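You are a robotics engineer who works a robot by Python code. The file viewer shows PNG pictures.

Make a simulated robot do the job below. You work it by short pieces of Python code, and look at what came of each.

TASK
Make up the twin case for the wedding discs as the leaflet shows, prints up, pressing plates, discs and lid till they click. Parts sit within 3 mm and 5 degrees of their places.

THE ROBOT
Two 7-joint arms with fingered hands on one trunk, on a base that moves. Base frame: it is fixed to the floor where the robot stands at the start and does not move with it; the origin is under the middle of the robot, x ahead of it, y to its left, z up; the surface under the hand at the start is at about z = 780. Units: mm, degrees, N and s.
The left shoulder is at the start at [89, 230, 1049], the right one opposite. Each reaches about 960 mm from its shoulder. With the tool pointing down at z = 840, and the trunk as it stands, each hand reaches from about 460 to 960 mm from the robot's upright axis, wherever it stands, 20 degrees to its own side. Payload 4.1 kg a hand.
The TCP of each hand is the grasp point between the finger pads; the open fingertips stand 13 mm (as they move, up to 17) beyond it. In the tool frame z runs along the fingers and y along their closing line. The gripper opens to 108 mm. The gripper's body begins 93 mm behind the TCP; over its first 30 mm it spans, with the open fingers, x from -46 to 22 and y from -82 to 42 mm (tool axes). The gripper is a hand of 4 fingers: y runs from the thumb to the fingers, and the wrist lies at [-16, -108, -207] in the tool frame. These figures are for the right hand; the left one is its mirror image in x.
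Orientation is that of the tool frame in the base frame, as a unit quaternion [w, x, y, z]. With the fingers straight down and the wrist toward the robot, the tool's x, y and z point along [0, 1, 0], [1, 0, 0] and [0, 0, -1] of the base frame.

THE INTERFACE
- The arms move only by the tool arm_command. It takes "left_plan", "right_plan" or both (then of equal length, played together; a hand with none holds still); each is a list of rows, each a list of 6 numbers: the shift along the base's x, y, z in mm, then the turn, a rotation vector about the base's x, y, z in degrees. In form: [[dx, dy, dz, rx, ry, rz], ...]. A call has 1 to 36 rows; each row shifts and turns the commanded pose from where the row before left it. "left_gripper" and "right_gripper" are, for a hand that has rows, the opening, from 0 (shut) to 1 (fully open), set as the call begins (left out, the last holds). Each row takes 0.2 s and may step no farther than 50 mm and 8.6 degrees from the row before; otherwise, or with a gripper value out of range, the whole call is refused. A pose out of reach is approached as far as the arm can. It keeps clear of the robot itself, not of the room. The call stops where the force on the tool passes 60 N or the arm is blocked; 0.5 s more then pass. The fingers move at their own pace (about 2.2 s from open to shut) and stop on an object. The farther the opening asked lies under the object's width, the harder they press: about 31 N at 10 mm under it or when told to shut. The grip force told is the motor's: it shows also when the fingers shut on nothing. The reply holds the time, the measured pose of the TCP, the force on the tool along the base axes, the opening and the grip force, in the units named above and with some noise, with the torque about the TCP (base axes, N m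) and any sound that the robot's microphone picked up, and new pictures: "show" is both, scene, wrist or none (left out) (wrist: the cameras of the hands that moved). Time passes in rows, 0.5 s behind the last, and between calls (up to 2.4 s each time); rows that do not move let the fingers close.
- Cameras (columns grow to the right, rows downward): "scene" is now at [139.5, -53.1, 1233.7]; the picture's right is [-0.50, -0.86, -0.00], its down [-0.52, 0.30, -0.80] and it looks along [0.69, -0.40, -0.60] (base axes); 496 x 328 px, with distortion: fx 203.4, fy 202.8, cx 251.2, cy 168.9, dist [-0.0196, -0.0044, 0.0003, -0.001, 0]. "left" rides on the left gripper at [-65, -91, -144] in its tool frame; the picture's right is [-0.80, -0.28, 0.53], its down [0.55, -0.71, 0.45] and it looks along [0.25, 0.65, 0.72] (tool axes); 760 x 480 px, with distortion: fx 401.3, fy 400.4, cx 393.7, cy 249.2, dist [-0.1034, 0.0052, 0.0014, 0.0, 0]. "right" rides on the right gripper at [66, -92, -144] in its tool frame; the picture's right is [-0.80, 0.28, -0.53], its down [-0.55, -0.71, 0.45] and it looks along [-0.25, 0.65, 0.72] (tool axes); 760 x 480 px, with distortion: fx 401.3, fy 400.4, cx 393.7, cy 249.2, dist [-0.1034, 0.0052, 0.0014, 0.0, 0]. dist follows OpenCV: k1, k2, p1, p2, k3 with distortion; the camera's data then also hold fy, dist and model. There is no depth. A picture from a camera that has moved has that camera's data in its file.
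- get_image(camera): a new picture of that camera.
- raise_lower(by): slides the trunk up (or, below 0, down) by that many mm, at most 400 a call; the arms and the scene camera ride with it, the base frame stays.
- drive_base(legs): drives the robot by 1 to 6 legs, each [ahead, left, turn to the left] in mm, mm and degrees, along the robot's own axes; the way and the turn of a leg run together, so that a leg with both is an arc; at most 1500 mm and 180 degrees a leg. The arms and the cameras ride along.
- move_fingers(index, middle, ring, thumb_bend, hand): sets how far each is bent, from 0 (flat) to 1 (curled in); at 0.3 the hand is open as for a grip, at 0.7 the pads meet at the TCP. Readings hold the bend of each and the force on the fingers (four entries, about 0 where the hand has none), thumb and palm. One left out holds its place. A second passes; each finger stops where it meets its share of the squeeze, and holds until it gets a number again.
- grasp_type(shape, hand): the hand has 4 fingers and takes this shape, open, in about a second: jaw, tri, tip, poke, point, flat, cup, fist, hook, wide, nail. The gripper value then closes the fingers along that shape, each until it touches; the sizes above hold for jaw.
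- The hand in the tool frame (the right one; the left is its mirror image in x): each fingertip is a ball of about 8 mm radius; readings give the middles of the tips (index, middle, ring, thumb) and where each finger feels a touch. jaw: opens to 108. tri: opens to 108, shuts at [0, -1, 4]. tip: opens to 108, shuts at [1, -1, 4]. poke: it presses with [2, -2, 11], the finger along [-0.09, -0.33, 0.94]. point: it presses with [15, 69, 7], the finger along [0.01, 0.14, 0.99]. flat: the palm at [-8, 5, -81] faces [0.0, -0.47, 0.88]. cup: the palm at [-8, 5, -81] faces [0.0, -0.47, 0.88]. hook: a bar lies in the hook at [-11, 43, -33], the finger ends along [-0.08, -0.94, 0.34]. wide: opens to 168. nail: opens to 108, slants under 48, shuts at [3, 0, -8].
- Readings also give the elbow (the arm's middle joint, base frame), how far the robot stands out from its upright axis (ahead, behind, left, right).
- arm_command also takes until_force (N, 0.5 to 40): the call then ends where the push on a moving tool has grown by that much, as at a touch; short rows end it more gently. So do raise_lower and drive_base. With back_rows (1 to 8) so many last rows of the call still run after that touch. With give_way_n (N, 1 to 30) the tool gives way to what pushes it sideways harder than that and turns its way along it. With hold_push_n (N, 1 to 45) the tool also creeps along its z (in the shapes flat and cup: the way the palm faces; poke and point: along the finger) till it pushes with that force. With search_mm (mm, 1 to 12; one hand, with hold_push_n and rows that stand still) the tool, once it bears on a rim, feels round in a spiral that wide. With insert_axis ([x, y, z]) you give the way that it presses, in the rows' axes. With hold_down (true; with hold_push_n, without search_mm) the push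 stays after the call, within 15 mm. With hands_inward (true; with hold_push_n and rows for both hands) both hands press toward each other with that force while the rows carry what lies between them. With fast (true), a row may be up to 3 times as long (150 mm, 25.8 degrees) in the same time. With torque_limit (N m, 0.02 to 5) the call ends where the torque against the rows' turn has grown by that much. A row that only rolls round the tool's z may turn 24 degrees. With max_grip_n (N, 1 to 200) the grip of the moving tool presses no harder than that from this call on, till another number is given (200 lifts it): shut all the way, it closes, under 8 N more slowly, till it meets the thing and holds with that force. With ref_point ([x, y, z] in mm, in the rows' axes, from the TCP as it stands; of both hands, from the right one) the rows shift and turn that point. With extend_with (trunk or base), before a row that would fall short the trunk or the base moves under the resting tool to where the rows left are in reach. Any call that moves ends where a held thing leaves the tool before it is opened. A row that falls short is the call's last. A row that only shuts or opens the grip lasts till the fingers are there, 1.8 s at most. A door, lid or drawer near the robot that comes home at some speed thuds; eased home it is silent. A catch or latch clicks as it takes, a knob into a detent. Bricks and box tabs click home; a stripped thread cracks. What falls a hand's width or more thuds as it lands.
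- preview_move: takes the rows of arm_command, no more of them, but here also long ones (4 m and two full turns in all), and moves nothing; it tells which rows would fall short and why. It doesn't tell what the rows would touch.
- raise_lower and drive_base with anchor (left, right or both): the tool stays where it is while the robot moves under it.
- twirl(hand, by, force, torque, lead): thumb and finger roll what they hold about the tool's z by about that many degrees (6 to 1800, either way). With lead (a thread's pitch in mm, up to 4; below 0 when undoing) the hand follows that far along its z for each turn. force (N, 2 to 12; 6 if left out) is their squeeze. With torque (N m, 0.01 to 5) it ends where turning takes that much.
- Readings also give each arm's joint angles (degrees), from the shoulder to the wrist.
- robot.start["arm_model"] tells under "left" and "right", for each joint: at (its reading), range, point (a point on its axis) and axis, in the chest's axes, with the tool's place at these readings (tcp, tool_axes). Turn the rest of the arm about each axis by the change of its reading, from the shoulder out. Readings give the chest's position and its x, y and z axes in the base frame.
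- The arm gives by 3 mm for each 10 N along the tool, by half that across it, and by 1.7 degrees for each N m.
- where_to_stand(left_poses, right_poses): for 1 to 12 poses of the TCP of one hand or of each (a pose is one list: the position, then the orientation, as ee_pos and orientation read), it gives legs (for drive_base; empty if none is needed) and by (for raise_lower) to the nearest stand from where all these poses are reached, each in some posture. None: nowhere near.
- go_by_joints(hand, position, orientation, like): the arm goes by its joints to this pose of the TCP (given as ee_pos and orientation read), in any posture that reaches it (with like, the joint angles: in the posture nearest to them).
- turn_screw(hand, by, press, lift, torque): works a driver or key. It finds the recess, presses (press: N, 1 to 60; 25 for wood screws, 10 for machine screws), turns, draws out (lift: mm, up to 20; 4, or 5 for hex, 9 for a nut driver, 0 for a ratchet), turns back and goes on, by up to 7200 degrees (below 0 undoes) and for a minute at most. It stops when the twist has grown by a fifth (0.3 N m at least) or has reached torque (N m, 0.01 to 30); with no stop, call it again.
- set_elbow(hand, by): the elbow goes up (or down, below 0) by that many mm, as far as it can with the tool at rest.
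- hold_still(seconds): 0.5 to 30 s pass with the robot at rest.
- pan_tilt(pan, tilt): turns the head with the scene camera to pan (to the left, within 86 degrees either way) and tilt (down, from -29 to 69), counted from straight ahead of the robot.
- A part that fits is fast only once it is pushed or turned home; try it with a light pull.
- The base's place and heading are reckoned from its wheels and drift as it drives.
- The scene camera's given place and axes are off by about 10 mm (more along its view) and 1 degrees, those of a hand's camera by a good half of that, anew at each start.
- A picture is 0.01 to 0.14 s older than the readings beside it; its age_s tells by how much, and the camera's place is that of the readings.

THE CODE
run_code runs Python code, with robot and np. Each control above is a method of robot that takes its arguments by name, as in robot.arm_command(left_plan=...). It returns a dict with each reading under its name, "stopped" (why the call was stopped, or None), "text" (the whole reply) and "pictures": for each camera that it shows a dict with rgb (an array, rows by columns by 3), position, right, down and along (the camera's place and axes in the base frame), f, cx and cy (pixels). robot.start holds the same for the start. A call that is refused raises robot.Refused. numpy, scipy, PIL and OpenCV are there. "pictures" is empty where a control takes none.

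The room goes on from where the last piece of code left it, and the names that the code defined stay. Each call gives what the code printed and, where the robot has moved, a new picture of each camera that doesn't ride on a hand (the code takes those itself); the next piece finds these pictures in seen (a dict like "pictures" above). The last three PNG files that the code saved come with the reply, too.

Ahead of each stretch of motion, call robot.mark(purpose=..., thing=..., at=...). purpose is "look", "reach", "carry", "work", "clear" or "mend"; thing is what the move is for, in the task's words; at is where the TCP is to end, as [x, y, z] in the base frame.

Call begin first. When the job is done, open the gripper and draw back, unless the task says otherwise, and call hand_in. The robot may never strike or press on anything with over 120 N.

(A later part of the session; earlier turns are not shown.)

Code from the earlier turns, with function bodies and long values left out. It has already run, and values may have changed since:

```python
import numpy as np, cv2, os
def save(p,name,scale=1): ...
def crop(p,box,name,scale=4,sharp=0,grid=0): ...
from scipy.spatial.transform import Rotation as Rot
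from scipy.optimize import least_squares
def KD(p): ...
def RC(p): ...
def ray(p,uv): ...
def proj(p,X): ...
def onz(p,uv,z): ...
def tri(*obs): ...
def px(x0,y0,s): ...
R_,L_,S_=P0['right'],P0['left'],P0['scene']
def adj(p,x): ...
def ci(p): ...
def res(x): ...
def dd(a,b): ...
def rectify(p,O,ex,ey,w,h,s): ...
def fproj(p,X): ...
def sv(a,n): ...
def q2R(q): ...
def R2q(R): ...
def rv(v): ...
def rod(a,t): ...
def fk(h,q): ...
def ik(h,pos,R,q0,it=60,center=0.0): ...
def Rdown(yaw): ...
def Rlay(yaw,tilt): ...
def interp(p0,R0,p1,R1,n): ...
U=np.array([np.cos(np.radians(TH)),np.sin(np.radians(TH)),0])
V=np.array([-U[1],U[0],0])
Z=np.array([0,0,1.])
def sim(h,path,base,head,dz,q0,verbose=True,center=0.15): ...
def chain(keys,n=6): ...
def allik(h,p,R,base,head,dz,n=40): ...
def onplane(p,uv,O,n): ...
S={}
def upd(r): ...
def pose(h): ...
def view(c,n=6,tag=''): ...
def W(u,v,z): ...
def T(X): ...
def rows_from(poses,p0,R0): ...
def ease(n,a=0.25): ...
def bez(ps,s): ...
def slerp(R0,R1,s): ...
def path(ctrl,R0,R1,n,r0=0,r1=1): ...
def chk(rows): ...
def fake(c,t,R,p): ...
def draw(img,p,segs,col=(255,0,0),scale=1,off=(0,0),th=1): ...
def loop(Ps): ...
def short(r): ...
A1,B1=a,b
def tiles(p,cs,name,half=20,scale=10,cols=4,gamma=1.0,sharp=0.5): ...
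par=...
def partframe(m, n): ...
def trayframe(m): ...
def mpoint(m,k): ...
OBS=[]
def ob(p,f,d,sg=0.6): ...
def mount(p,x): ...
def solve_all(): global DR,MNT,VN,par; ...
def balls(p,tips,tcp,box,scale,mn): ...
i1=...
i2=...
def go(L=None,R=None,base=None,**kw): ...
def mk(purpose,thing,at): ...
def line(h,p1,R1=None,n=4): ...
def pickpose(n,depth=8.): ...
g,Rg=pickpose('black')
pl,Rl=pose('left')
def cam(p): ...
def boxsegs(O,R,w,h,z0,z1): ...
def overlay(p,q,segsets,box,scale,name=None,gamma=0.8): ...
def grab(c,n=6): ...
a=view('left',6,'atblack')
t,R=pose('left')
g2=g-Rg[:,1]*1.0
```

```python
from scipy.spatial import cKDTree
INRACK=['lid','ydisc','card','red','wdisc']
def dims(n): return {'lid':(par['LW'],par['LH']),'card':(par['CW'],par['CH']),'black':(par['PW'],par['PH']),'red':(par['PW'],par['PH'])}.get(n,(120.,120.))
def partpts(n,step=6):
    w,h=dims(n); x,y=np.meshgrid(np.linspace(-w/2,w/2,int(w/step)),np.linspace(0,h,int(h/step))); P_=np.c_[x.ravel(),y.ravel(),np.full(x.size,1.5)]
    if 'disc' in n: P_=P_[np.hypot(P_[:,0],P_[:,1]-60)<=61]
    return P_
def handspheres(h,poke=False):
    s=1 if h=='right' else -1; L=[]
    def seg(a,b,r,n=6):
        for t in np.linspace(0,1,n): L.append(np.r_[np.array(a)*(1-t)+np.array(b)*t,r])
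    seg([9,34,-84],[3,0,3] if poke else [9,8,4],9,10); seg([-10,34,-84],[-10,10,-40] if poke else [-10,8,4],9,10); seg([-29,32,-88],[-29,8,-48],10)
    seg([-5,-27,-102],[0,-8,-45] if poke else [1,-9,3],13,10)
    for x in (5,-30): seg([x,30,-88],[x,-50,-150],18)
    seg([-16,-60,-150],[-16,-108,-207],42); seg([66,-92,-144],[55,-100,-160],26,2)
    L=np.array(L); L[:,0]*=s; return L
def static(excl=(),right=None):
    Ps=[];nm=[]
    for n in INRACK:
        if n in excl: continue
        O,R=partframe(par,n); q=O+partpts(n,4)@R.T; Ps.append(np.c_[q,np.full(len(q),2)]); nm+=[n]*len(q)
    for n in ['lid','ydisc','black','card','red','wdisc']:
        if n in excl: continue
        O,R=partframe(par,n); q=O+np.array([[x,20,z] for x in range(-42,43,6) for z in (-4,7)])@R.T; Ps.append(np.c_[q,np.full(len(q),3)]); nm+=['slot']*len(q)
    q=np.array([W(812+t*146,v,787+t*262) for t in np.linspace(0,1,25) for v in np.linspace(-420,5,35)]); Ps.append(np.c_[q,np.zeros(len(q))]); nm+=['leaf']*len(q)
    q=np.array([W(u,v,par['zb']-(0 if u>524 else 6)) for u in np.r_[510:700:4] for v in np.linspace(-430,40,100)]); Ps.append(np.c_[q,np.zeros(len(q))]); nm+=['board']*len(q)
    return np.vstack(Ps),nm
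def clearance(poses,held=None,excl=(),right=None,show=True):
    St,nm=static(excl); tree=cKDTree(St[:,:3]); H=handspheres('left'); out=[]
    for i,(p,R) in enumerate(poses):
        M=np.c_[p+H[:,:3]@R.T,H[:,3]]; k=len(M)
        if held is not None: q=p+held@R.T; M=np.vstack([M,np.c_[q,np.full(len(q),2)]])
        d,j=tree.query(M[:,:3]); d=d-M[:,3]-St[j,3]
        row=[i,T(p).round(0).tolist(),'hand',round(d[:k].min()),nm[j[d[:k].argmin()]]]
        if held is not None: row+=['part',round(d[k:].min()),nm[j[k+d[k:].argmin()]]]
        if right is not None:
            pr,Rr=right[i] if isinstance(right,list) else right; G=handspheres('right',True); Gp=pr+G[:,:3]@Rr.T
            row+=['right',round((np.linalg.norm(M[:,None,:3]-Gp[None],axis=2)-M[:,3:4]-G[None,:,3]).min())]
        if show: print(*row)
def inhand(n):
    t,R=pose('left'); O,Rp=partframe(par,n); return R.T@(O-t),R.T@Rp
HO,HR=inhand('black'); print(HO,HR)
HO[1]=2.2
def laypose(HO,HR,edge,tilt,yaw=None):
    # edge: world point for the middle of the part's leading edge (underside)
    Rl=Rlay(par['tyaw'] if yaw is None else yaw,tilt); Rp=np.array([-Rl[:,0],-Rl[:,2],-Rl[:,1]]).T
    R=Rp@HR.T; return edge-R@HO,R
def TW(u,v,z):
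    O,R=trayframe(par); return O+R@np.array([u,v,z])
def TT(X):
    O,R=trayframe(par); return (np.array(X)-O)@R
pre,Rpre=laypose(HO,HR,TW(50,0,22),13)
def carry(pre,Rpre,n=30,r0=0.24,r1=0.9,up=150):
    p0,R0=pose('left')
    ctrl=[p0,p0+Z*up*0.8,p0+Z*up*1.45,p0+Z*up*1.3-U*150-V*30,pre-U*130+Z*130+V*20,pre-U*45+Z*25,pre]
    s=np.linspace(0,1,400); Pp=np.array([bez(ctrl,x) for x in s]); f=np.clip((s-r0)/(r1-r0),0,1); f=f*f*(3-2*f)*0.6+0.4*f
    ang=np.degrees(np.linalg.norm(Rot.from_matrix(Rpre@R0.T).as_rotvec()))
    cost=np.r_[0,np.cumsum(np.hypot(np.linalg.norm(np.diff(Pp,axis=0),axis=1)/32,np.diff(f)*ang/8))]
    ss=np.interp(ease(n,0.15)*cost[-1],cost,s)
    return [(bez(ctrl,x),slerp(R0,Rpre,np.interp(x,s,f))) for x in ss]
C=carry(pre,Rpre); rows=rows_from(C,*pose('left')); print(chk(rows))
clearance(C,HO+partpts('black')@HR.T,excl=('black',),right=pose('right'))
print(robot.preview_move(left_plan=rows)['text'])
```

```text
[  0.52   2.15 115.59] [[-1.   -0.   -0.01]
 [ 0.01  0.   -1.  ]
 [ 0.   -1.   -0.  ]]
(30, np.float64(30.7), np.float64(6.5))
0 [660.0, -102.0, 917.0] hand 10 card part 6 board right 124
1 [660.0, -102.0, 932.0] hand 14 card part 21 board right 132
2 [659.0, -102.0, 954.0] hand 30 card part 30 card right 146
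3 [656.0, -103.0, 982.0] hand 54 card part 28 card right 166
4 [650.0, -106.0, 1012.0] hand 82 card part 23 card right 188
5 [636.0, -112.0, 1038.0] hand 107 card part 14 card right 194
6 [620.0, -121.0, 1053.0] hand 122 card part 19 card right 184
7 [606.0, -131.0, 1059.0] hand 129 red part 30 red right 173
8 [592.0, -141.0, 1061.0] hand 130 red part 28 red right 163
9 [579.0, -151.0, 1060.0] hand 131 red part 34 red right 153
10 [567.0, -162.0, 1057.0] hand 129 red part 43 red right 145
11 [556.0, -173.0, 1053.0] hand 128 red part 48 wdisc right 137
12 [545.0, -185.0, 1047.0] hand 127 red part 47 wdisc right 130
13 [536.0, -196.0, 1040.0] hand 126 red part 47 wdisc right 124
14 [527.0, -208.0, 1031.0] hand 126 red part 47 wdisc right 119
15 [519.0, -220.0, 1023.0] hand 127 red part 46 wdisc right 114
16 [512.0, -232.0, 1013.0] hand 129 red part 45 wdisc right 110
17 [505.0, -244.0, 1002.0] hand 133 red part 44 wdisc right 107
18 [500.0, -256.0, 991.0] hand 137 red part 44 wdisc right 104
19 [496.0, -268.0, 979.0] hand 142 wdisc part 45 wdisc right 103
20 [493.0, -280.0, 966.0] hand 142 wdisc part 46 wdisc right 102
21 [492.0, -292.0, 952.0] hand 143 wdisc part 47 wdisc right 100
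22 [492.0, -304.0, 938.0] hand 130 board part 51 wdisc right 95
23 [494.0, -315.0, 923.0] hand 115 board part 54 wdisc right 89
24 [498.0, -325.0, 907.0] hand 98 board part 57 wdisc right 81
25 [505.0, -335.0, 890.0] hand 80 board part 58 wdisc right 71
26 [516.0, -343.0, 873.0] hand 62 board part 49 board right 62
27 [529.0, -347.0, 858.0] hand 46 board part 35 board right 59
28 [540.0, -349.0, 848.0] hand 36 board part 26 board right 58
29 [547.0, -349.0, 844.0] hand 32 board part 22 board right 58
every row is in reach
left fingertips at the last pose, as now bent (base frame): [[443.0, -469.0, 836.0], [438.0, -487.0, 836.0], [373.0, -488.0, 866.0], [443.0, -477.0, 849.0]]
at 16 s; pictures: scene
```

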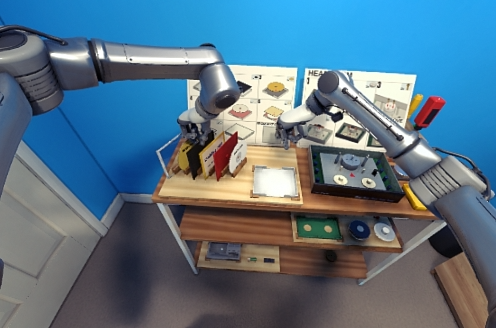

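```python
C=carry(pre,Rpre,n=30,r0=0.29,up=160); print(chk(rows_from(C,*pose('left'))))
clearance(C[:12],HO+partpts('black')@HR.T,excl=('black',),right=pose('right'))
mk('carry','black plate',pre)
r=go(C); print(S['left_fingertips'])
a=view('left',6,'blackpre'); b=view('right',6,'blackpre')
def traysegs():
    L,D,H,w=par['TL']/2,par['TD']/2,par['TH'],par['tw']
    return loop([TW(-D,-L,H),TW(D,-L,H),TW(D,L,H),TW(-D,L,H)])+loop([TW(-D+w,-L+w,H),TW(D-w,-L+w,H),TW(D-w,L-w,H),TW(-D+w,L-w,H)])
def heldpose():
    t,R=pose('left'); return t+R@HO,R@HR
ss=[(traysegs(),(255,0,0)),(boxsegs(*heldpose(),par['PW'],par['PH'],0,par['PR']),(0,255,0))]
overlay(a,cam(a),ss,(200,140,700,480),3,'a.png'); overlay(b,cam(b),ss,(0,60,420,440),3,'b.png');
```

```text
(30, np.float64(31.5), np.float64(6.7))
0 [660.0, -102.0, 917.0] hand 10 card part 6 board right 124
1 [660.0, -102.0, 932.0] hand 15 card part 22 board right 133
2 [659.0, -102.0, 955.0] hand 31 card part 30 card right 147
3 [657.0, -103.0, 984.0] hand 56 card part 29 card right 168
4 [651.0, -105.0, 1015.0] hand 85 card part 24 card right 191
5 [638.0, -111.0, 1043.0] hand 112 card part 19 card right 195
6 [618.0, -122.0, 1063.0] hand 132 card part 30 card right 184
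7 [601.0, -134.0, 1070.0] hand 138 red part 40 red right 171
8 [586.0, -145.0, 1071.0] hand 140 red part 38 red right 160
9 [573.0, -157.0, 1068.0] hand 140 red part 43 red right 150
10 [561.0, -168.0, 1064.0] hand 138 red part 51 red right 140
11 [550.0, -180.0, 1058.0] hand 136 red part 52 wdisc right 132
t 23.0 stopped: None
left uvz [ 547.38 -348.61  844.3 ] F [0.2, 0.4, 0.1] M [0.0, -0.04, -0.02] gap 0.0 14.9 [8.4, 6.3, 0.0, 0.1, 14.5, 0.1] q [95.7, 18.5, -95.7, 106.9, -129.5, 82.2, 117.1]
right uvz [ 694.86 -383.21  879.8 ] F [0.8, -0.7, 0.5] M [0.04, 0.0, 0.01] gap 0.2 0.1 [0.0, 0.1, 0.1, 0.0, 0.0, 0.1] q [62.7, 35.3, -40.1, 81.8, 90.7, -80.7, -40.0]
>> left joints allow a turn about the tool's z of: [90.0, -50.0]
left_touch [[-10.3, 2.0, 4.4], [9.7, 1.6, 3.8], None, [-0.7, 0.4, 2.9]]
[[-10.1, 6.4, 6.0], [9.7, 6.9, 3.8], [27.2, -3.7, -71.4], [-0.6, -6.4, 3.0]]
at 23 s; pictures: scene, a.png, b.png
```

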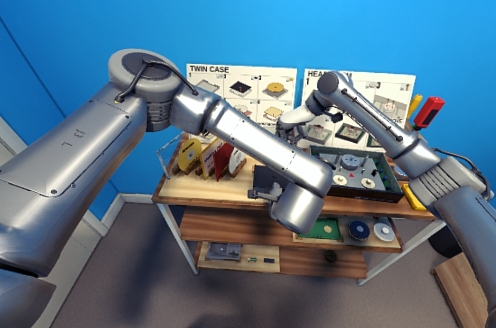

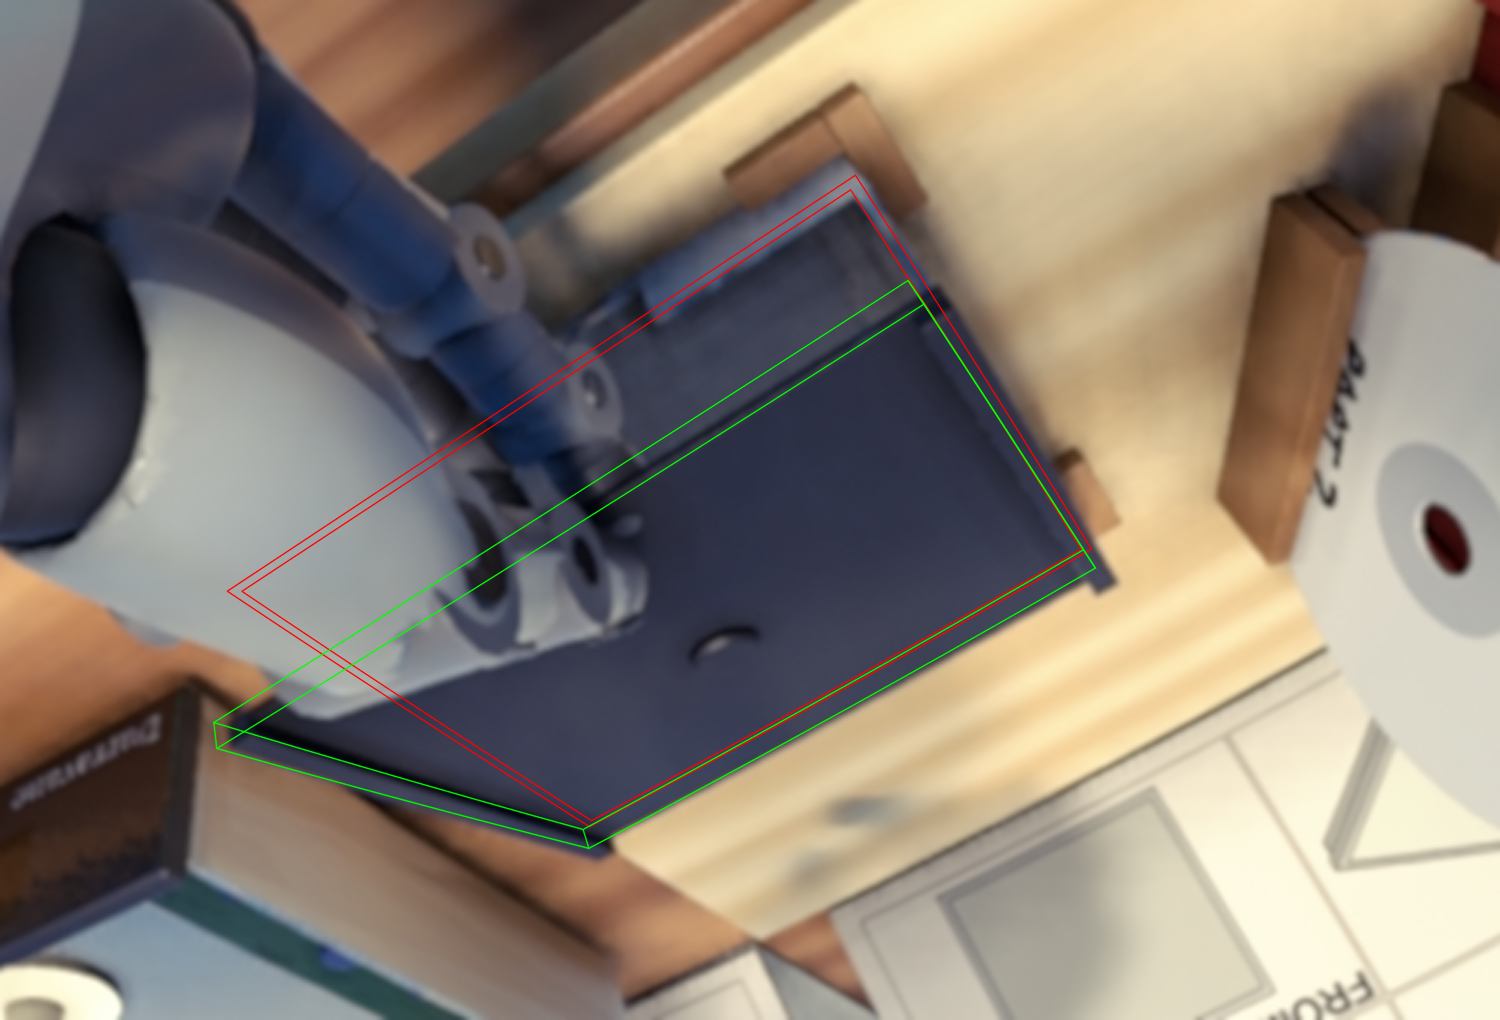

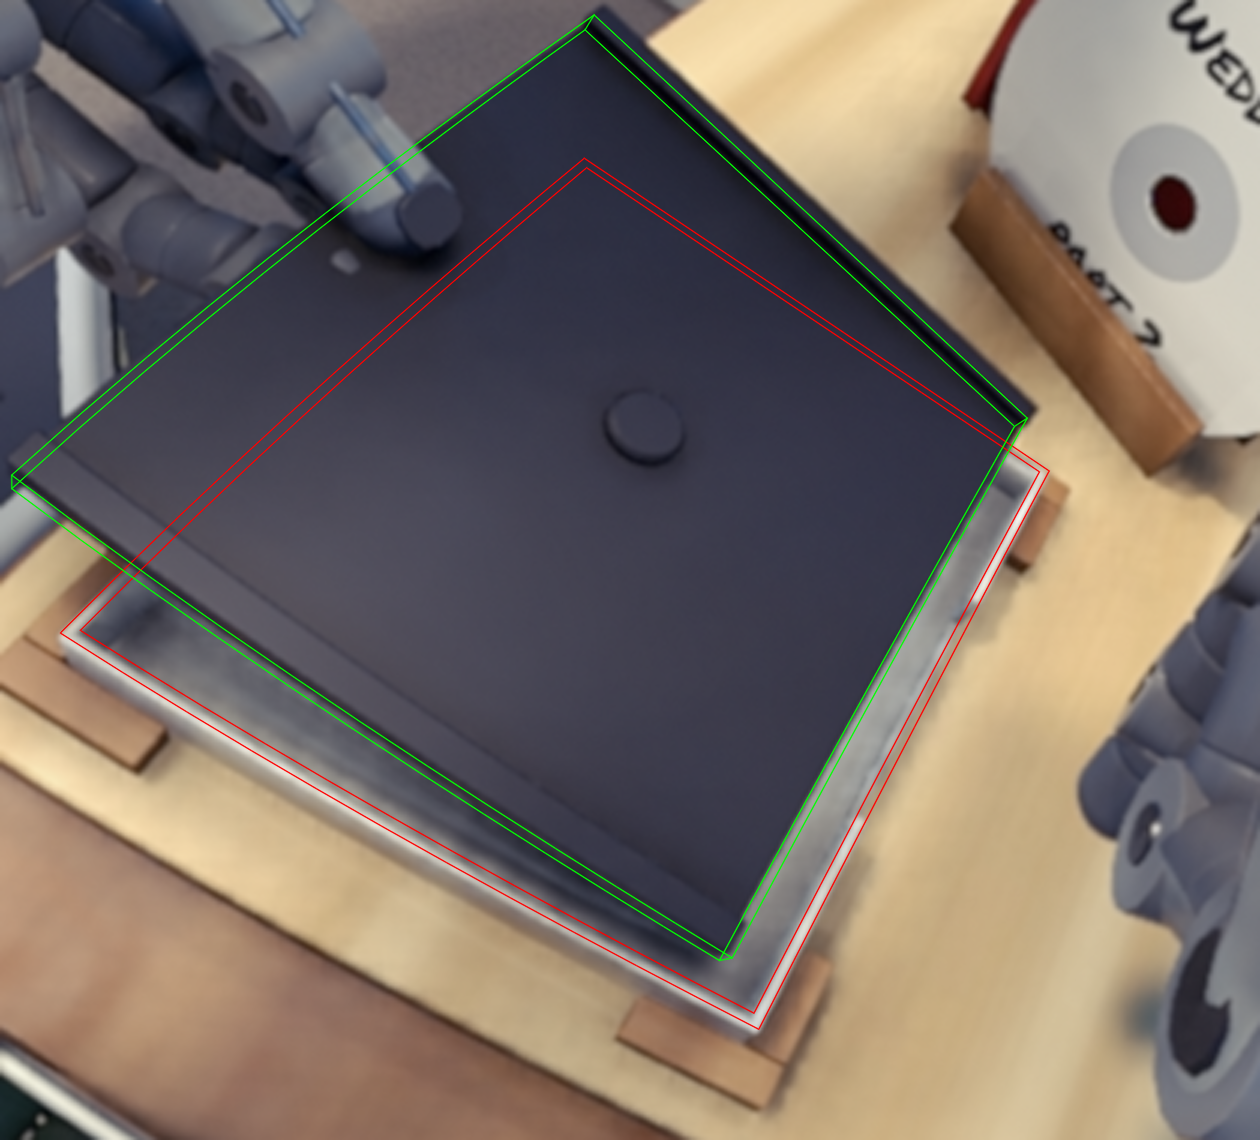

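```python
A2,B2=a,b
tiles(A2,[(513,240),(568,333),(400,422),(278,385),(484,200),(484,170),(443,199),(507,206),(557,291),(572,314),(453,451),(476,444),(682,319),(607,305),(624,327),(416,238)],'a.png',half=18,scale=10,gamma=0.6)
tiles(B2,[(201,65),(342,197),(243,378),(8,213),(21,272),(251,402),(348,218),(215,202),(254,428),(206,405),(47,315),(356,223),(391,127),(383,217),(317,135),(276,380)],'b.png',half=18,scale=10,gamma=0.6)
tiles(B1,[(188,111),(164,133),(8,273),(40,245),(254,428),(206,405),(47,315),(356,223),(391,127),(383,217),(317,135),(276,380)],'c.png',half=18,scale=10,gamma=0.8)
```

```text
at 23 s; pictures: a.png, b.png, c.png
```

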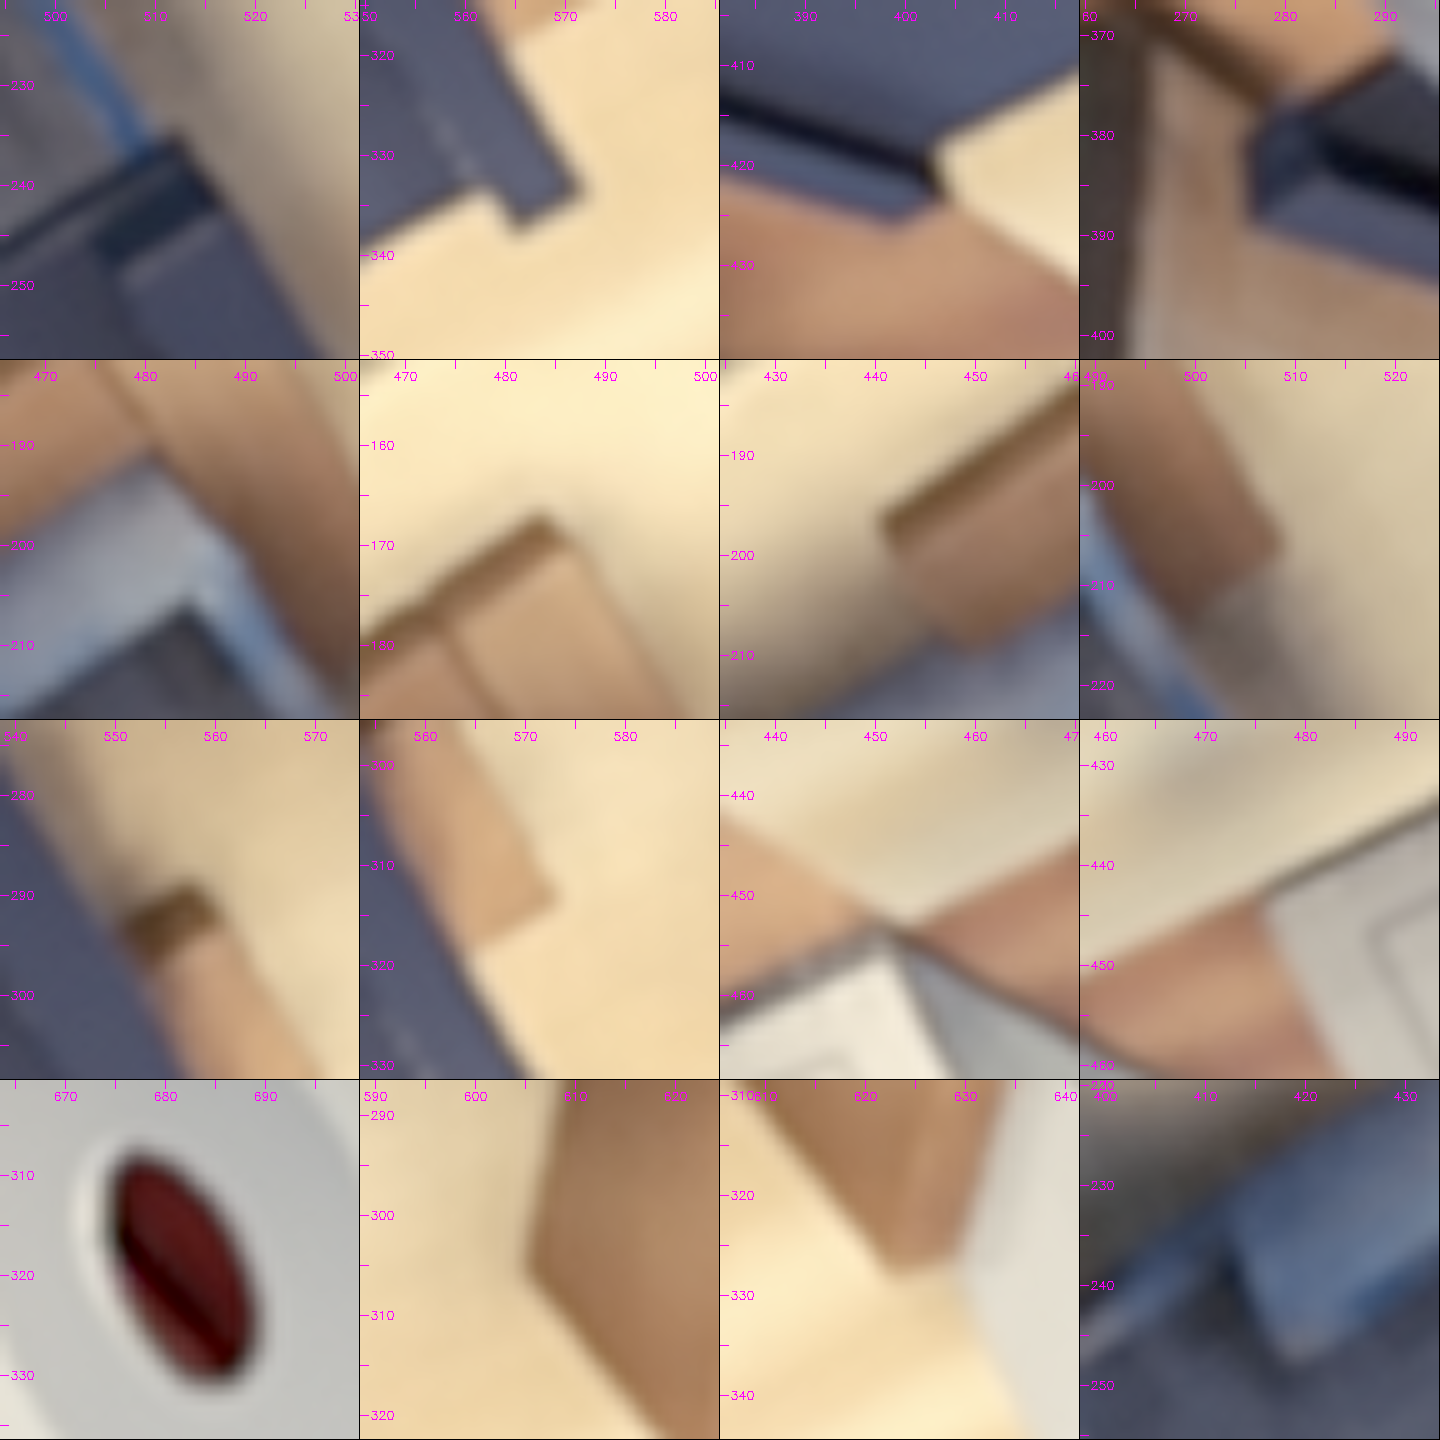

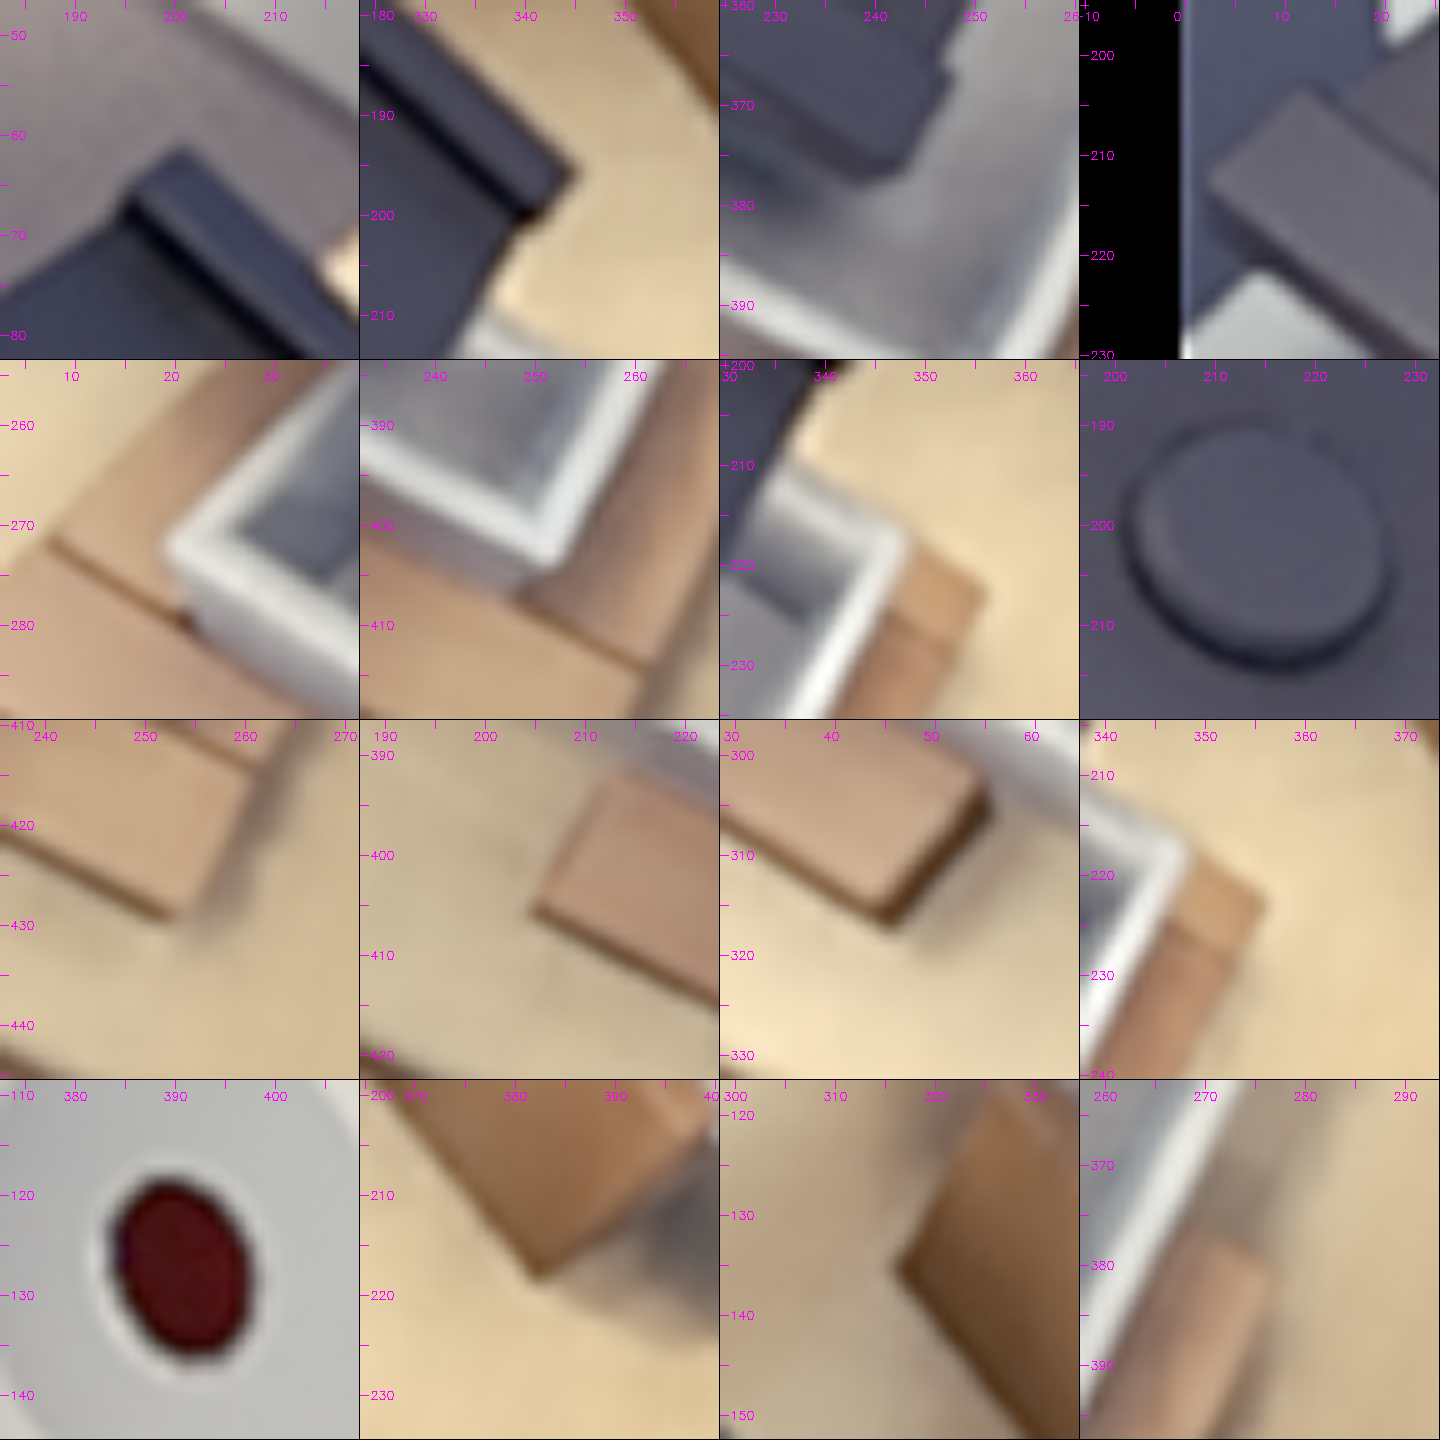

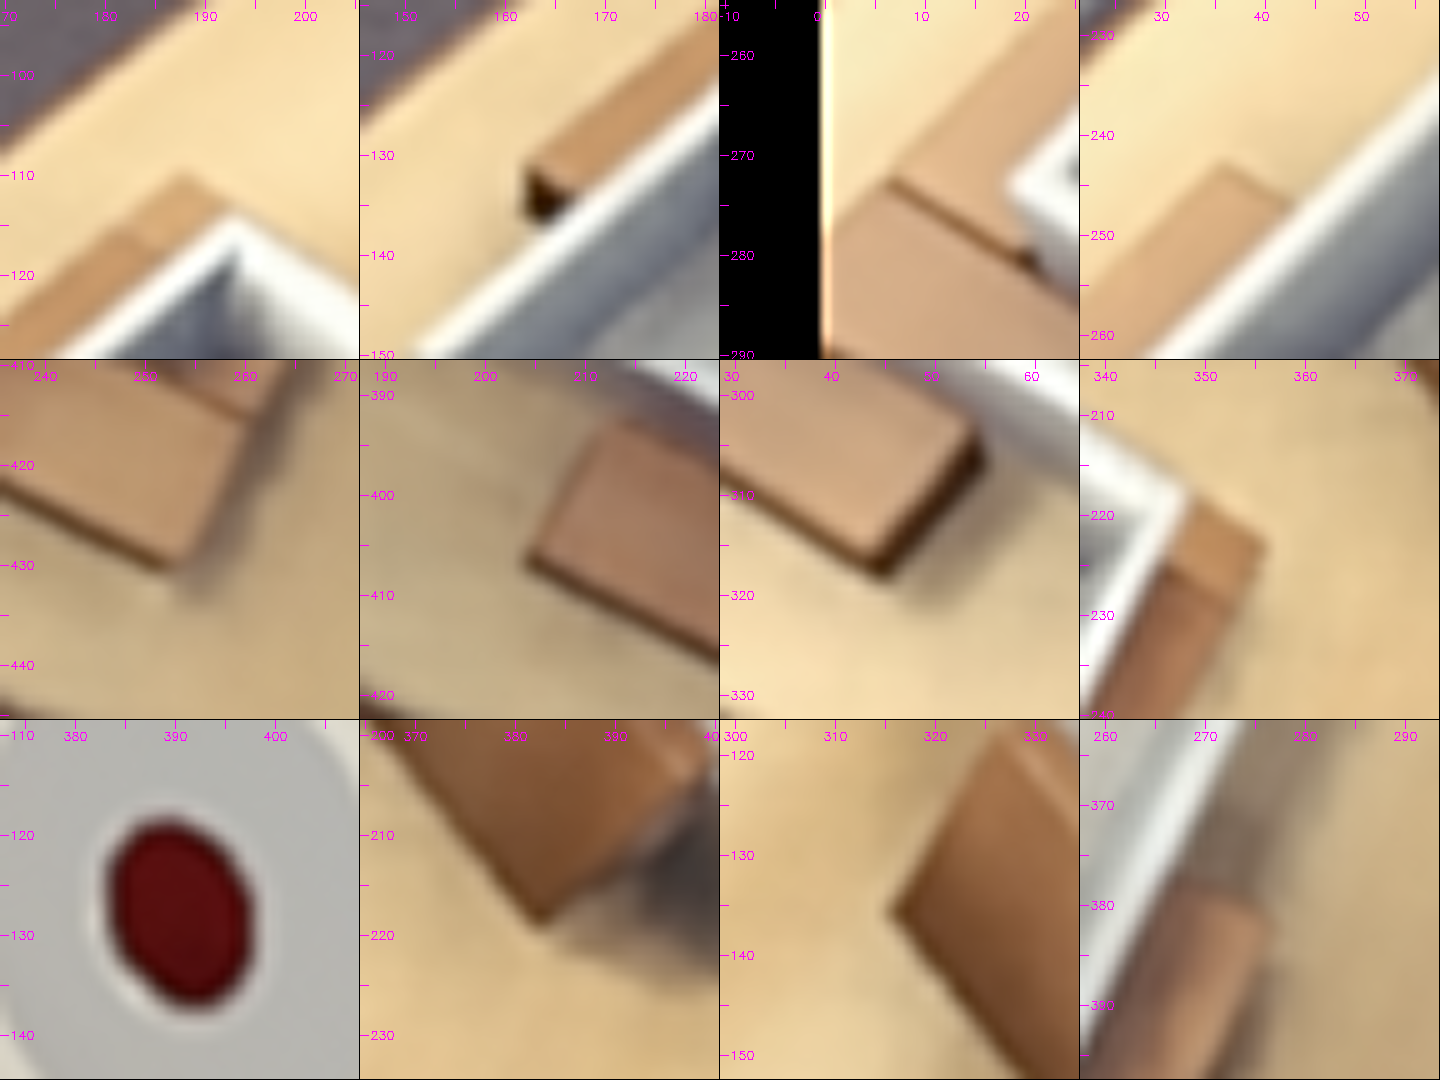

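```python
_mp=mpoint
def Rflat(m,n):
    # part frame lying in the tray: x left, y toward the robot, z up; angles: yaw, tilt (gripped edge up), roll
    O,R=trayframe(m); B=np.array([[0,1,0],[-1,0,0],[0,0,1.]]).T
    return O+R@np.array([m[n+'_u'],m[n+'_v'],m[n+'_z']]), R@rv([0,0,m[n+'_yw']])@rv([0,m[n+'_tilt'],0])@rv([m[n+'_roll'],0,0])@B
def mpoint(m,k):
    w=k.split()
    if w[0]=='jig':
        O,R=trayframe(m); su=1 if w[1][0]=='F' else -1; sv_=1 if w[1][1]=='L' else -1
        u=m['TD']/2+m['jw'];v=m['TL']/2+m['jw']
        if w[2]=='u': u-=m['jl']
        if w[2]=='v': v-=m['jl2']
        return O+R@np.array([su*u+m['ju'],sv_*v+m['jv'],m['jh'] if w[3]=='top' else 0])
    if w[0]=='rail': return W(m['ru'+w[1]],m['rv'+w[1]],m['zb'])
    if w[0].startswith('H'):
        O,R=Rflat(m,w[0])
        if w[1]=='hub': return O+R@np.array([0,m['PH']/2,m['hubz']])
        x=(m['PW']/2-(m['RW'] if w[2]=='in' else 0))*(1 if w[1][1]=='L' else -1)
        return O+R@np.array([x,0 if w[1][0]=='F' else m['PH'],0 if w[2]=='bot' else m['PR']])
    return _mp(m,k)
par.update(jw=8.5,jl=28.,jl2=28.,jh=4.,ju=0.,jv=0.,ru0=620.,rv0=-212.,ru1=695.,rv1=-245.,RW=5.,hubz=4.5,H1_u=50.,H1_v=0.,H1_z=22.,H1_yw=0.,H1_tilt=13.,H1_roll=0.)
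ob(A2,None,{'H1 NL bot':(512.3,234.5),'H1 NL top':(517,244),'H1 FL top':(572.3,333.6),'H1 FL in':(565,338.3),'H1 FR top':(398.7,427),'H1 FR in':(404.7,423.7),'H1 NR bot':(275.5,380.5),'H1 NR top':(276,389.2),
 'tray NL in':(484.2,205.2),'jig NL c bot':(483.8,166.3),'jig NL c top':(486.7,170.7),'jig NL v bot':(440,196.5),'jig NL u top':(509.3,206),'jig FL u bot':(557.7,288),'jig FL u top':(560.6,292.8),'jig FL c top':(573.4,313.8),'board FR':(452.7,453.3),'wdisc hole':(681.3,319.4),'rail 1':(605,306)},0.5)
ob(B2,None,{'H1 NL top':(200.7,60.8),'H1 NL in':(195,65.5),'H1 FL top':(345.8,196),'H1 FL in':(341,200.5),'H1 FR top':(243,376.7),'H1 FR bot':(238,378.4),'H1 FR in':(248.5,367),'H1 NR top':(2.3,213),'H1 NR in':(12,203.3),'H1 hub':(215.3,200.7),
 'tray NR':(18.5,272),'tray NR in':(25.5,270.7),'tray FR':(252.3,404.8),'tray FR in':(250.5,399.6),'tray FL':(349.1,216.8),'tray FL floor':(338.3,225.8),'jig FR c top':(254.2,429),'jig FR u bot':(204.2,406.2),'jig NR u bot':(45.7,318),'jig FL c top':(356.6,222.6),'jig FR v top':(277.3,380.3),'wdisc hole':(390.8,127.3),'rail 1':(382.2,219.3),'rail 0':(315.6,135.4)},0.4)
ob(B1,None,{'jig NL c top':(188,109.7),'jig NL v top':(162,131),'jig NR v top':(36,242.6),'jig FR c top':(253.6,430),'jig FR u bot':(203.5,407.3),'jig NR u bot':(45,319),'jig FL c top':(356.4,223),'jig FR v top':(276.9,381),'rail 1':(382.2,220),'rail 0':(315,135.8)},0.4)
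OBS[:]=[o for o in OBS if not((o[0] is A1 and o[1]=='red far bot f') or (o[0] is B1 and o[1]=='red near bot b') or (o[0] is R_ and o[1]=='board FR'))]
solve_all()
```

```text
right None rms 0.42 [('black near top b', [-0.2, -1.3])]
left None rms 0.24 []
scene None rms 0.31 []
scene afterdrive rms 0.31 []
left afterdrive rms 0.38 []
right afterdrive rms 0.54 []
left overblack rms 0.39 [('black far top f', [0.1, -1.6])]
right hover0 rms 0.27 []
left blackpre rms 0.44 []
right blackpre rms 0.39 [('H1 FL in', [1.8, 0.1])]
{'tu': (610.47, 1.1), 'tv': (-348.61, 0.7), 'tyaw': (-14.72, 0.1), 'zb': (792.26, 2.0), 'TL': (142.54, 0.6), 'TD': (126.39, 0.5), 'TH': (14.66, 0.3), 'tw': (2.05, 0.1), 'tf': (2.15, 0.3), 'bu0': (525.68, 0.6), 'bu1': (796.19, 0.8), 'bv0': (-433.12, 0.5), 'bv1': (27.77, 1.5), 'ryaw': (-38.89, 0.3), 'PW': (136.47, 0.5), 'PH': (120.83, 0.5), 'PT': (1.5, 0.1), 'PR': (5.05, 0.2), 'CW': (136.61, 0.7), 'CH': (120.24, 0.7), 'CT': (1.51, 0.4), 'LW': (145.71, 0.8), 'LH': (125.95, 0.7), 'LS': (6.13, 0.5), 'lfu': (813.14, 1.9), 'lfv0': (4.72, 1.8), 'lfv1': (-416.07, 1.1), 'lfz': (785.68, 2.5), 'lfu1': (815.6, 2.1), 'lid_u': (663.46, 1.5), 'lid_v': (-10.8, 1.8), 'lid_lean': (-0.06, 0.6), 'lid_yaw': (-0.12, 0.4), 'ydisc_u': (661.2, 1.5), 'ydisc_v': (-56.75, 1.8), 'ydisc_lean': (0.02, 1.0), 'ydisc_yaw': (-0.0, 0.4), 'black_u': (661.34, 1.4), 'black_v': (-97.92, 1.4), 'black_lean': (-0.18, 0.3), 'black_yaw': (0.01, 0.3), 'card_u': (662.03, 1.3), 'card_v': (-137.81, 1.2), 'card_lean': (-0.5, 0.2), 'card_yaw': (-0.06, 0.3), 'red_u': (662.25, 1.4), 'red_v': (-179.66, 1.2), 'red_lean': (0.23, 0.4), 'red_yaw': (0.18, 0.3), 'wdisc_u': (661.68, 1.4), 'wdisc_v': (-220.91, 1.4), 'wdisc_lean': (0.01, 1.0), 'wdisc_yaw': (0.0, 0.4), 'jw': (8.3, 0.1), 'jl': (27.6, 0.2), 'jl2': (27.86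, 0.2), 'jh': (5.11, 0.3), 'ju': (-0.13, 0.1), 'jv': (0.12, 0.2), 'ru0': (617.85, 1.2), 'rv0': (-208.92, 1.0), 'ru1': (700.4, 1.4), 'rv1': (-245.26, 0.9), 'RW': (5.34, 0.2), 'hubz': (4.39, 0.6), 'H1_u': (49.86, 0.3), 'H1_v': (2.33, 0.2), 'H1_z': (26.46, 0.4), 'H1_yw': (-0.23, 0.1), 'H1_tilt': (11.78, 0.2), 'H1_roll': (0.37, 0.2)}
{'left': array([-0.53,  1.95, -7.51, -0.04,  0.39, -0.31]), 'right': array([ 6.43,  4.1 ,  6.09, -0.36, -0.26,  0.04]), 'scene': array([-7.79, -9.69,  9.53, -0.51,  1.11, -0.76])} [ 0.5   1.34 -0.01]
[1.09 1.07 1.6  0.11 0.12 0.15 0.93 1.41 1.68 0.12 0.1  0.11 3.42 3.95 2.23 0.33 0.28 0.17 1.29 1.8  0.12]
at 23 s; pictures: none, as the robot has not moved
```

```python
from scipy.ndimage import map_coordinates
def flat(x):
    m=dict(par); m.update(dict(zip(['X_u','X_v','X_z','X_yw','X_tilt','X_roll'],x))); return Rflat(m,'X')
def unflat(O,R):
    O0,R0=trayframe(par); B=np.array([[0,1,0],[-1,0,0],[0,0,1.]]).T
    return np.r_[(O-O0)@R0,Rot.from_matrix(R0.T@R@B.T).as_euler('ZYX',degrees=True)]
def box_sil(c,lo,hi,axes=(0,1)):
    # silhouette edges of an axis-aligned box seen from c (box frame); returns (A,B,outward)
    E=[]
    for ax in axes:
        o=[i for i in range(3) if i!=ax]
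        for s0 in (0,1):
            for s1 in (0,1):
                v0=(c[o[0]]>hi[o[0]]) if s0 else (c[o[0]]<lo[o[0]]); v1=(c[o[1]]>hi[o[1]]) if s1 else (c[o[1]]<lo[o[1]])
                if v0!=v1:
                    A=np.zeros(3);A[o[0]]=(hi if s0 else lo)[o[0]];A[o[1]]=(hi if s1 else lo)[o[1]];B=A.copy();A[ax]=lo[ax];B[ax]=hi[ax];E.append((A,B))
    return E
def samp(A,B,step=3,m=3):
    L=np.linalg.norm(B-A); t=(B-A)/L; s=np.arange(m,L-m+1e-6,step); return [(A+t*x,t) for x in s]
def circ(r,z,n,c=(0,60)):
    return [(np.array([c[0]+r*np.cos(a),c[1]+r*np.sin(a),z]),np.array([-np.sin(a),np.cos(a),0])) for a in np.linspace(0,2*np.pi,n,endpoint=False)]
DR_=60.; RING=20.
def part_samples(n,c):
    w,h=dims(n); out=[]
    if 'disc' in n:
        for (p,t),(p0,_) in zip(circ(DR_,1.2,120),circ(DR_,0,120)):
            out.append((p0 if (c-p)[:2]@(p[:2]-[0,60])>0 else p,t))
        return out+circ(RING,1.2,40)
    if n in('black','red'):
        for A,B in box_sil(c,[-w/2+7,0,0],[w/2-7,h,par['PT']],(0,)): out+=samp(A,B)
        for A,B in box_sil(c,[-w/2,0,0],[w/2,h,par['PR']],(1,)): out+=samp(A,B)
    elif n=='card':
        for A,B in box_sil(c,[-w/2,0,0],[w/2,h,par['CT']]): out+=samp(A,B)
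    else:
        for A,B in box_sil(c,[-w/2+4,0,par['LS']-1.5],[w/2-4,h,par['LS']],(0,)): out+=samp(A,B)
        for A,B in box_sil(c,[-w/2,0,0],[w/2,h,par['LS']],(1,)): out+=samp(A,B)
    return out
def static_samples(c,tray=True):
    c=TT(c); out=[]; L,D,H,w=par['TL']/2,par['TD']/2,par['TH'],par['tw']; jw,jl,jh=par['jw'],par['jl'],par['jh']
    if tray:
        for s in (-1,1):
            if s*c[1]<L: out+=samp(np.array([-D,s*L,H]),np.array([D,s*L,H]))
            if s*c[1]>L-w: out+=samp(np.array([-D+w,s*(L-w),H]),np.array([D-w,s*(L-w),H]))
            for t in (-1,1):
                if s*c[0]<D: out+=samp(np.array([s*D,t*31,H]),np.array([s*D,t*L,H]))
                if s*c[0]>D-w: out+=samp(np.array([s*(D-w),t*31,H]),np.array([s*(D-w),t*(L-w),H]))
    for s in (-1,1):
        for t in (-1,1):
            U0,V0=s*(D+jw)+par['ju'],t*(L+jw)+par['jv']
            z=0 if s*c[0]>D+jw else jh; out+=samp(np.array([U0,V0,z]),np.array([U0,V0-t*jl,z]),2)
            z=0 if t*c[1]>L+jw else jh; out+=samp(np.array([U0,V0,z]),np.array([U0-s*jl,V0,z]),2)
    u0,u1,v0=par['bu0']-609,par['bu1']-609,par['bv0']+345
    out+=samp(np.array([u0,v0,0]),np.array([u0,250,0]),6)+samp(np.array([u0,v0,0]),np.array([u1,v0,0]),6)+samp(np.array([u1,v0,0]),np.array([u1,150,0]),6)
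    O,R=trayframe(par); out=[(O+R@p,R@t) for p,t in out]
    out+=samp(W(par['ru0'],par['rv0'],par['zb']),W(par['ru1'],par['rv1'],par['zb']),3)
    return out
def hand_hidden(q,X,poses):
    hid=np.zeros(len(X),bool); d=X-q['position']; L=np.linalg.norm(d,axis=1); d=d/L[:,None]
    for h,(t,R) in poses.items():
        Hs=handspheres(h,h=='right')
        if h==q['cam']: Hs=Hs[:-8]
        c=t+Hs[:,:3]@R.T-q['position']; al=d@c.T; perp=np.sqrt(np.maximum((c**2).sum(1)[None]-al**2,0))
        hid|=((perp<Hs[:,3]+5)&(al>0)&(al<L[:,None]+12)).any(1)
    return hid
def part_hides(q,X,n,O,R,mg=2.5):
    c=(q['position']-O)@R; Xl=(X-O)@R; w,h=dims(n); hid=np.zeros(len(X),bool)
    for z in (0,5 if n in('black','red','lid') else 1.5):
        s=(z-c[2])/(Xl[:,2]-c[2]); I=c+(Xl-c)*s[:,None]
        ins=(np.hypot(I[:,0],I[:,1]-60)<60+mg) if 'disc' in n else (np.abs(I[:,0])<w/2+mg)&(I[:,1]>-mg)&(I[:,1]<h+mg)
        hid|=ins&(s>0)&(s<1.0)
    return hid
def search(p,q,X,Tn,rad,thr=3.):
    if 'sm' not in p: p['sm']=cv2.GaussianBlur(np.asarray(p['rgb'],np.float32),(0,0),0.6)
    uv=fproj(q,X); t=fproj(q,X+Tn*0.5)-uv; t/=np.linalg.norm(t,axis=1)[:,None]+1e-9; nn=np.c_[-t[:,1],t[:,0]]
    s=np.arange(-rad-1,rad+1.01,0.25); prof=0
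    for k in (-1.5,0,1.5):
        G=uv[:,None]+nn[:,None]*s[None,:,None]+t[:,None]*k
        prof=prof+np.stack([map_coordinates(p['sm'][...,c],[G[...,1],G[...,0]],order=1,mode='nearest') for c in range(3)],-1)/3
    g=np.linalg.norm(prof[:,8:]-prof[:,:-8],axis=2)/2; sc=s[4:-4]
    j=(g*np.exp(-0.5*(sc/(rad*1.2))**2)).argmax(1); I=np.arange(len(X))
    for _ in range(4):
        j=np.clip(j,1,len(sc)-2); j=j+(g[I,j+1]>g[I,j]).astype(int)-(g[I,j-1]>g[I,j]).astype(int)
    ok=(j>0)&(j<len(sc)-1); j=np.clip(j,1,len(sc)-2); a_,b_,c_=g[I,j-1],g[I,j],g[I,j+1]
    off=sc[j]+0.25*np.clip(0.5*(a_-c_)/(a_-2*b_+c_-1e-9),-1,1)
    h,w=p['sm'].shape[:2]
    ok&=(b_>thr)&(uv[:,0]>4)&(uv[:,0]<w-5)&(uv[:,1]>4)&(uv[:,1]<h-5)&((X-q['position'])@q['along']>20)
    return uv+nn*off[:,None],nn,ok
def track(views,n,x0,rads=(6,4,2.5,1.5),prior=(4,4,4,2,2,2),draw_=True,tray=True,camrad=(4,3,2,1.5)):
    poses={h:pose(h) for h in('left','right')}; x=np.r_[x0,np.zeros(6*len(views))]; base=[cam(p) for p in views]
    def camv(i,x):
        e=x[6+6*i:12+6*i]; return adj(base[i],e)
    for rad,cr in zip(rads,camrad):
        O,R=flat(x[:6]); data=[]
        for i,p in enumerate(views):
            q=camv(i,x); sm=part_samples(n,(q['position']-O)@R); Pl=np.array([s[0] for s in sm]); Tl=np.array([s[1] for s in sm])
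            X=O+Pl@R.T; m1,n1,ok=search(p,q,X,Tl@R.T,rad); ok&=~hand_hidden(q,X,poses)
            if p.get('mask') is not None: ok&=p['mask'](Pl)
            st=static_samples(q['position'],tray); Xs=np.array([s[0] for s in st]); m2,n2,ok2=search(p,q,Xs,np.array([s[1] for s in st]),cr)
            ok2&=~hand_hidden(q,Xs,poses)&~part_hides(q,Xs,n,O,R)
            data.append((Pl[ok],m1[ok],n1[ok],Xs[ok2],m2[ok2],n2[ok2]))
        def res(x,parts=False):
            O,R=flat(x[:6]); r=[]
            for i,(Pl,m1,n1,Xs,m2,n2) in enumerate(data):
                q=camv(i,x); r+=[((fproj(q,O+Pl@R.T)-m1)*n1).sum(1)/0.5,((fproj(q,Xs)-m2)*n2).sum(1)/0.5]
            if parts: return r
            return np.concatenate(r+[(x[:6]-x0)/prior]+[x[6:]/np.tile([.5,.5,.5,.08,.08,.08],len(views))*0.5])
        s=least_squares(res,x,loss='cauchy',f_scale=max(1,rad/2)); x=s.x
    print('pose u,v,z,yaw,tilt,roll',x[:6],'cams',x[6:].reshape(-1,6).round(2).tolist())
    print('n, median err',[(len(r),round(float(np.median(np.abs(r)))*0.5,2)) for r in res(x,True) if len(r)])
    O,R=flat(x[:6])
    for i,p in enumerate(views):
        q=p['fit']=camv(i,x)
        if draw_:
            box=(200,140,700,480) if p['cam']=='left' else (0,60,440,460); sc=3
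            w,h=dims(n)
            sg=loop([O+R@s[0] for s in circ(60,1.2,60)])+loop([O+R@s[0] for s in circ(7.5,1.2,20)]) if 'disc' in n else boxsegs(O,R,w,h,0,{'card':par['CT'],'lid':par['LS']}.get(n,par['PR']))
            img=overlay(p,q,[(traysegs(),(255,0,0)),(sg,(0,255,0))],box,sc,gamma=0.7)
            for m,col in [(data[i][1],(255,255,0)),(data[i][4],(0,255,255))]:
                for uv in m: cv2.circle(img,tuple(np.round((uv-box[:2]+0.5)*sc-0.5).astype(int).tolist()),2,col,-1)
            sv(img,'ab'[i]+'.png')
    return x[:6]
xh=track([A2,B2],'black',np.array([par['H1_'+k] for k in['u','v','z','yw','tilt','roll']]))
```

```text
pose u,v,z,yaw,tilt,roll [49.83  2.3  26.95 -0.2  11.8   0.39] cams [[0.13, -0.78, 0.57, 0.06, 0.02, -0.03], [-0.36, 0.72, -0.17, -0.02, -0.1, 0.02]]
n, median err [(126, 0.1), (158, 0.17), (128, 0.11), (208, 0.25)]
at 23 s; pictures: a.png, b.png
```

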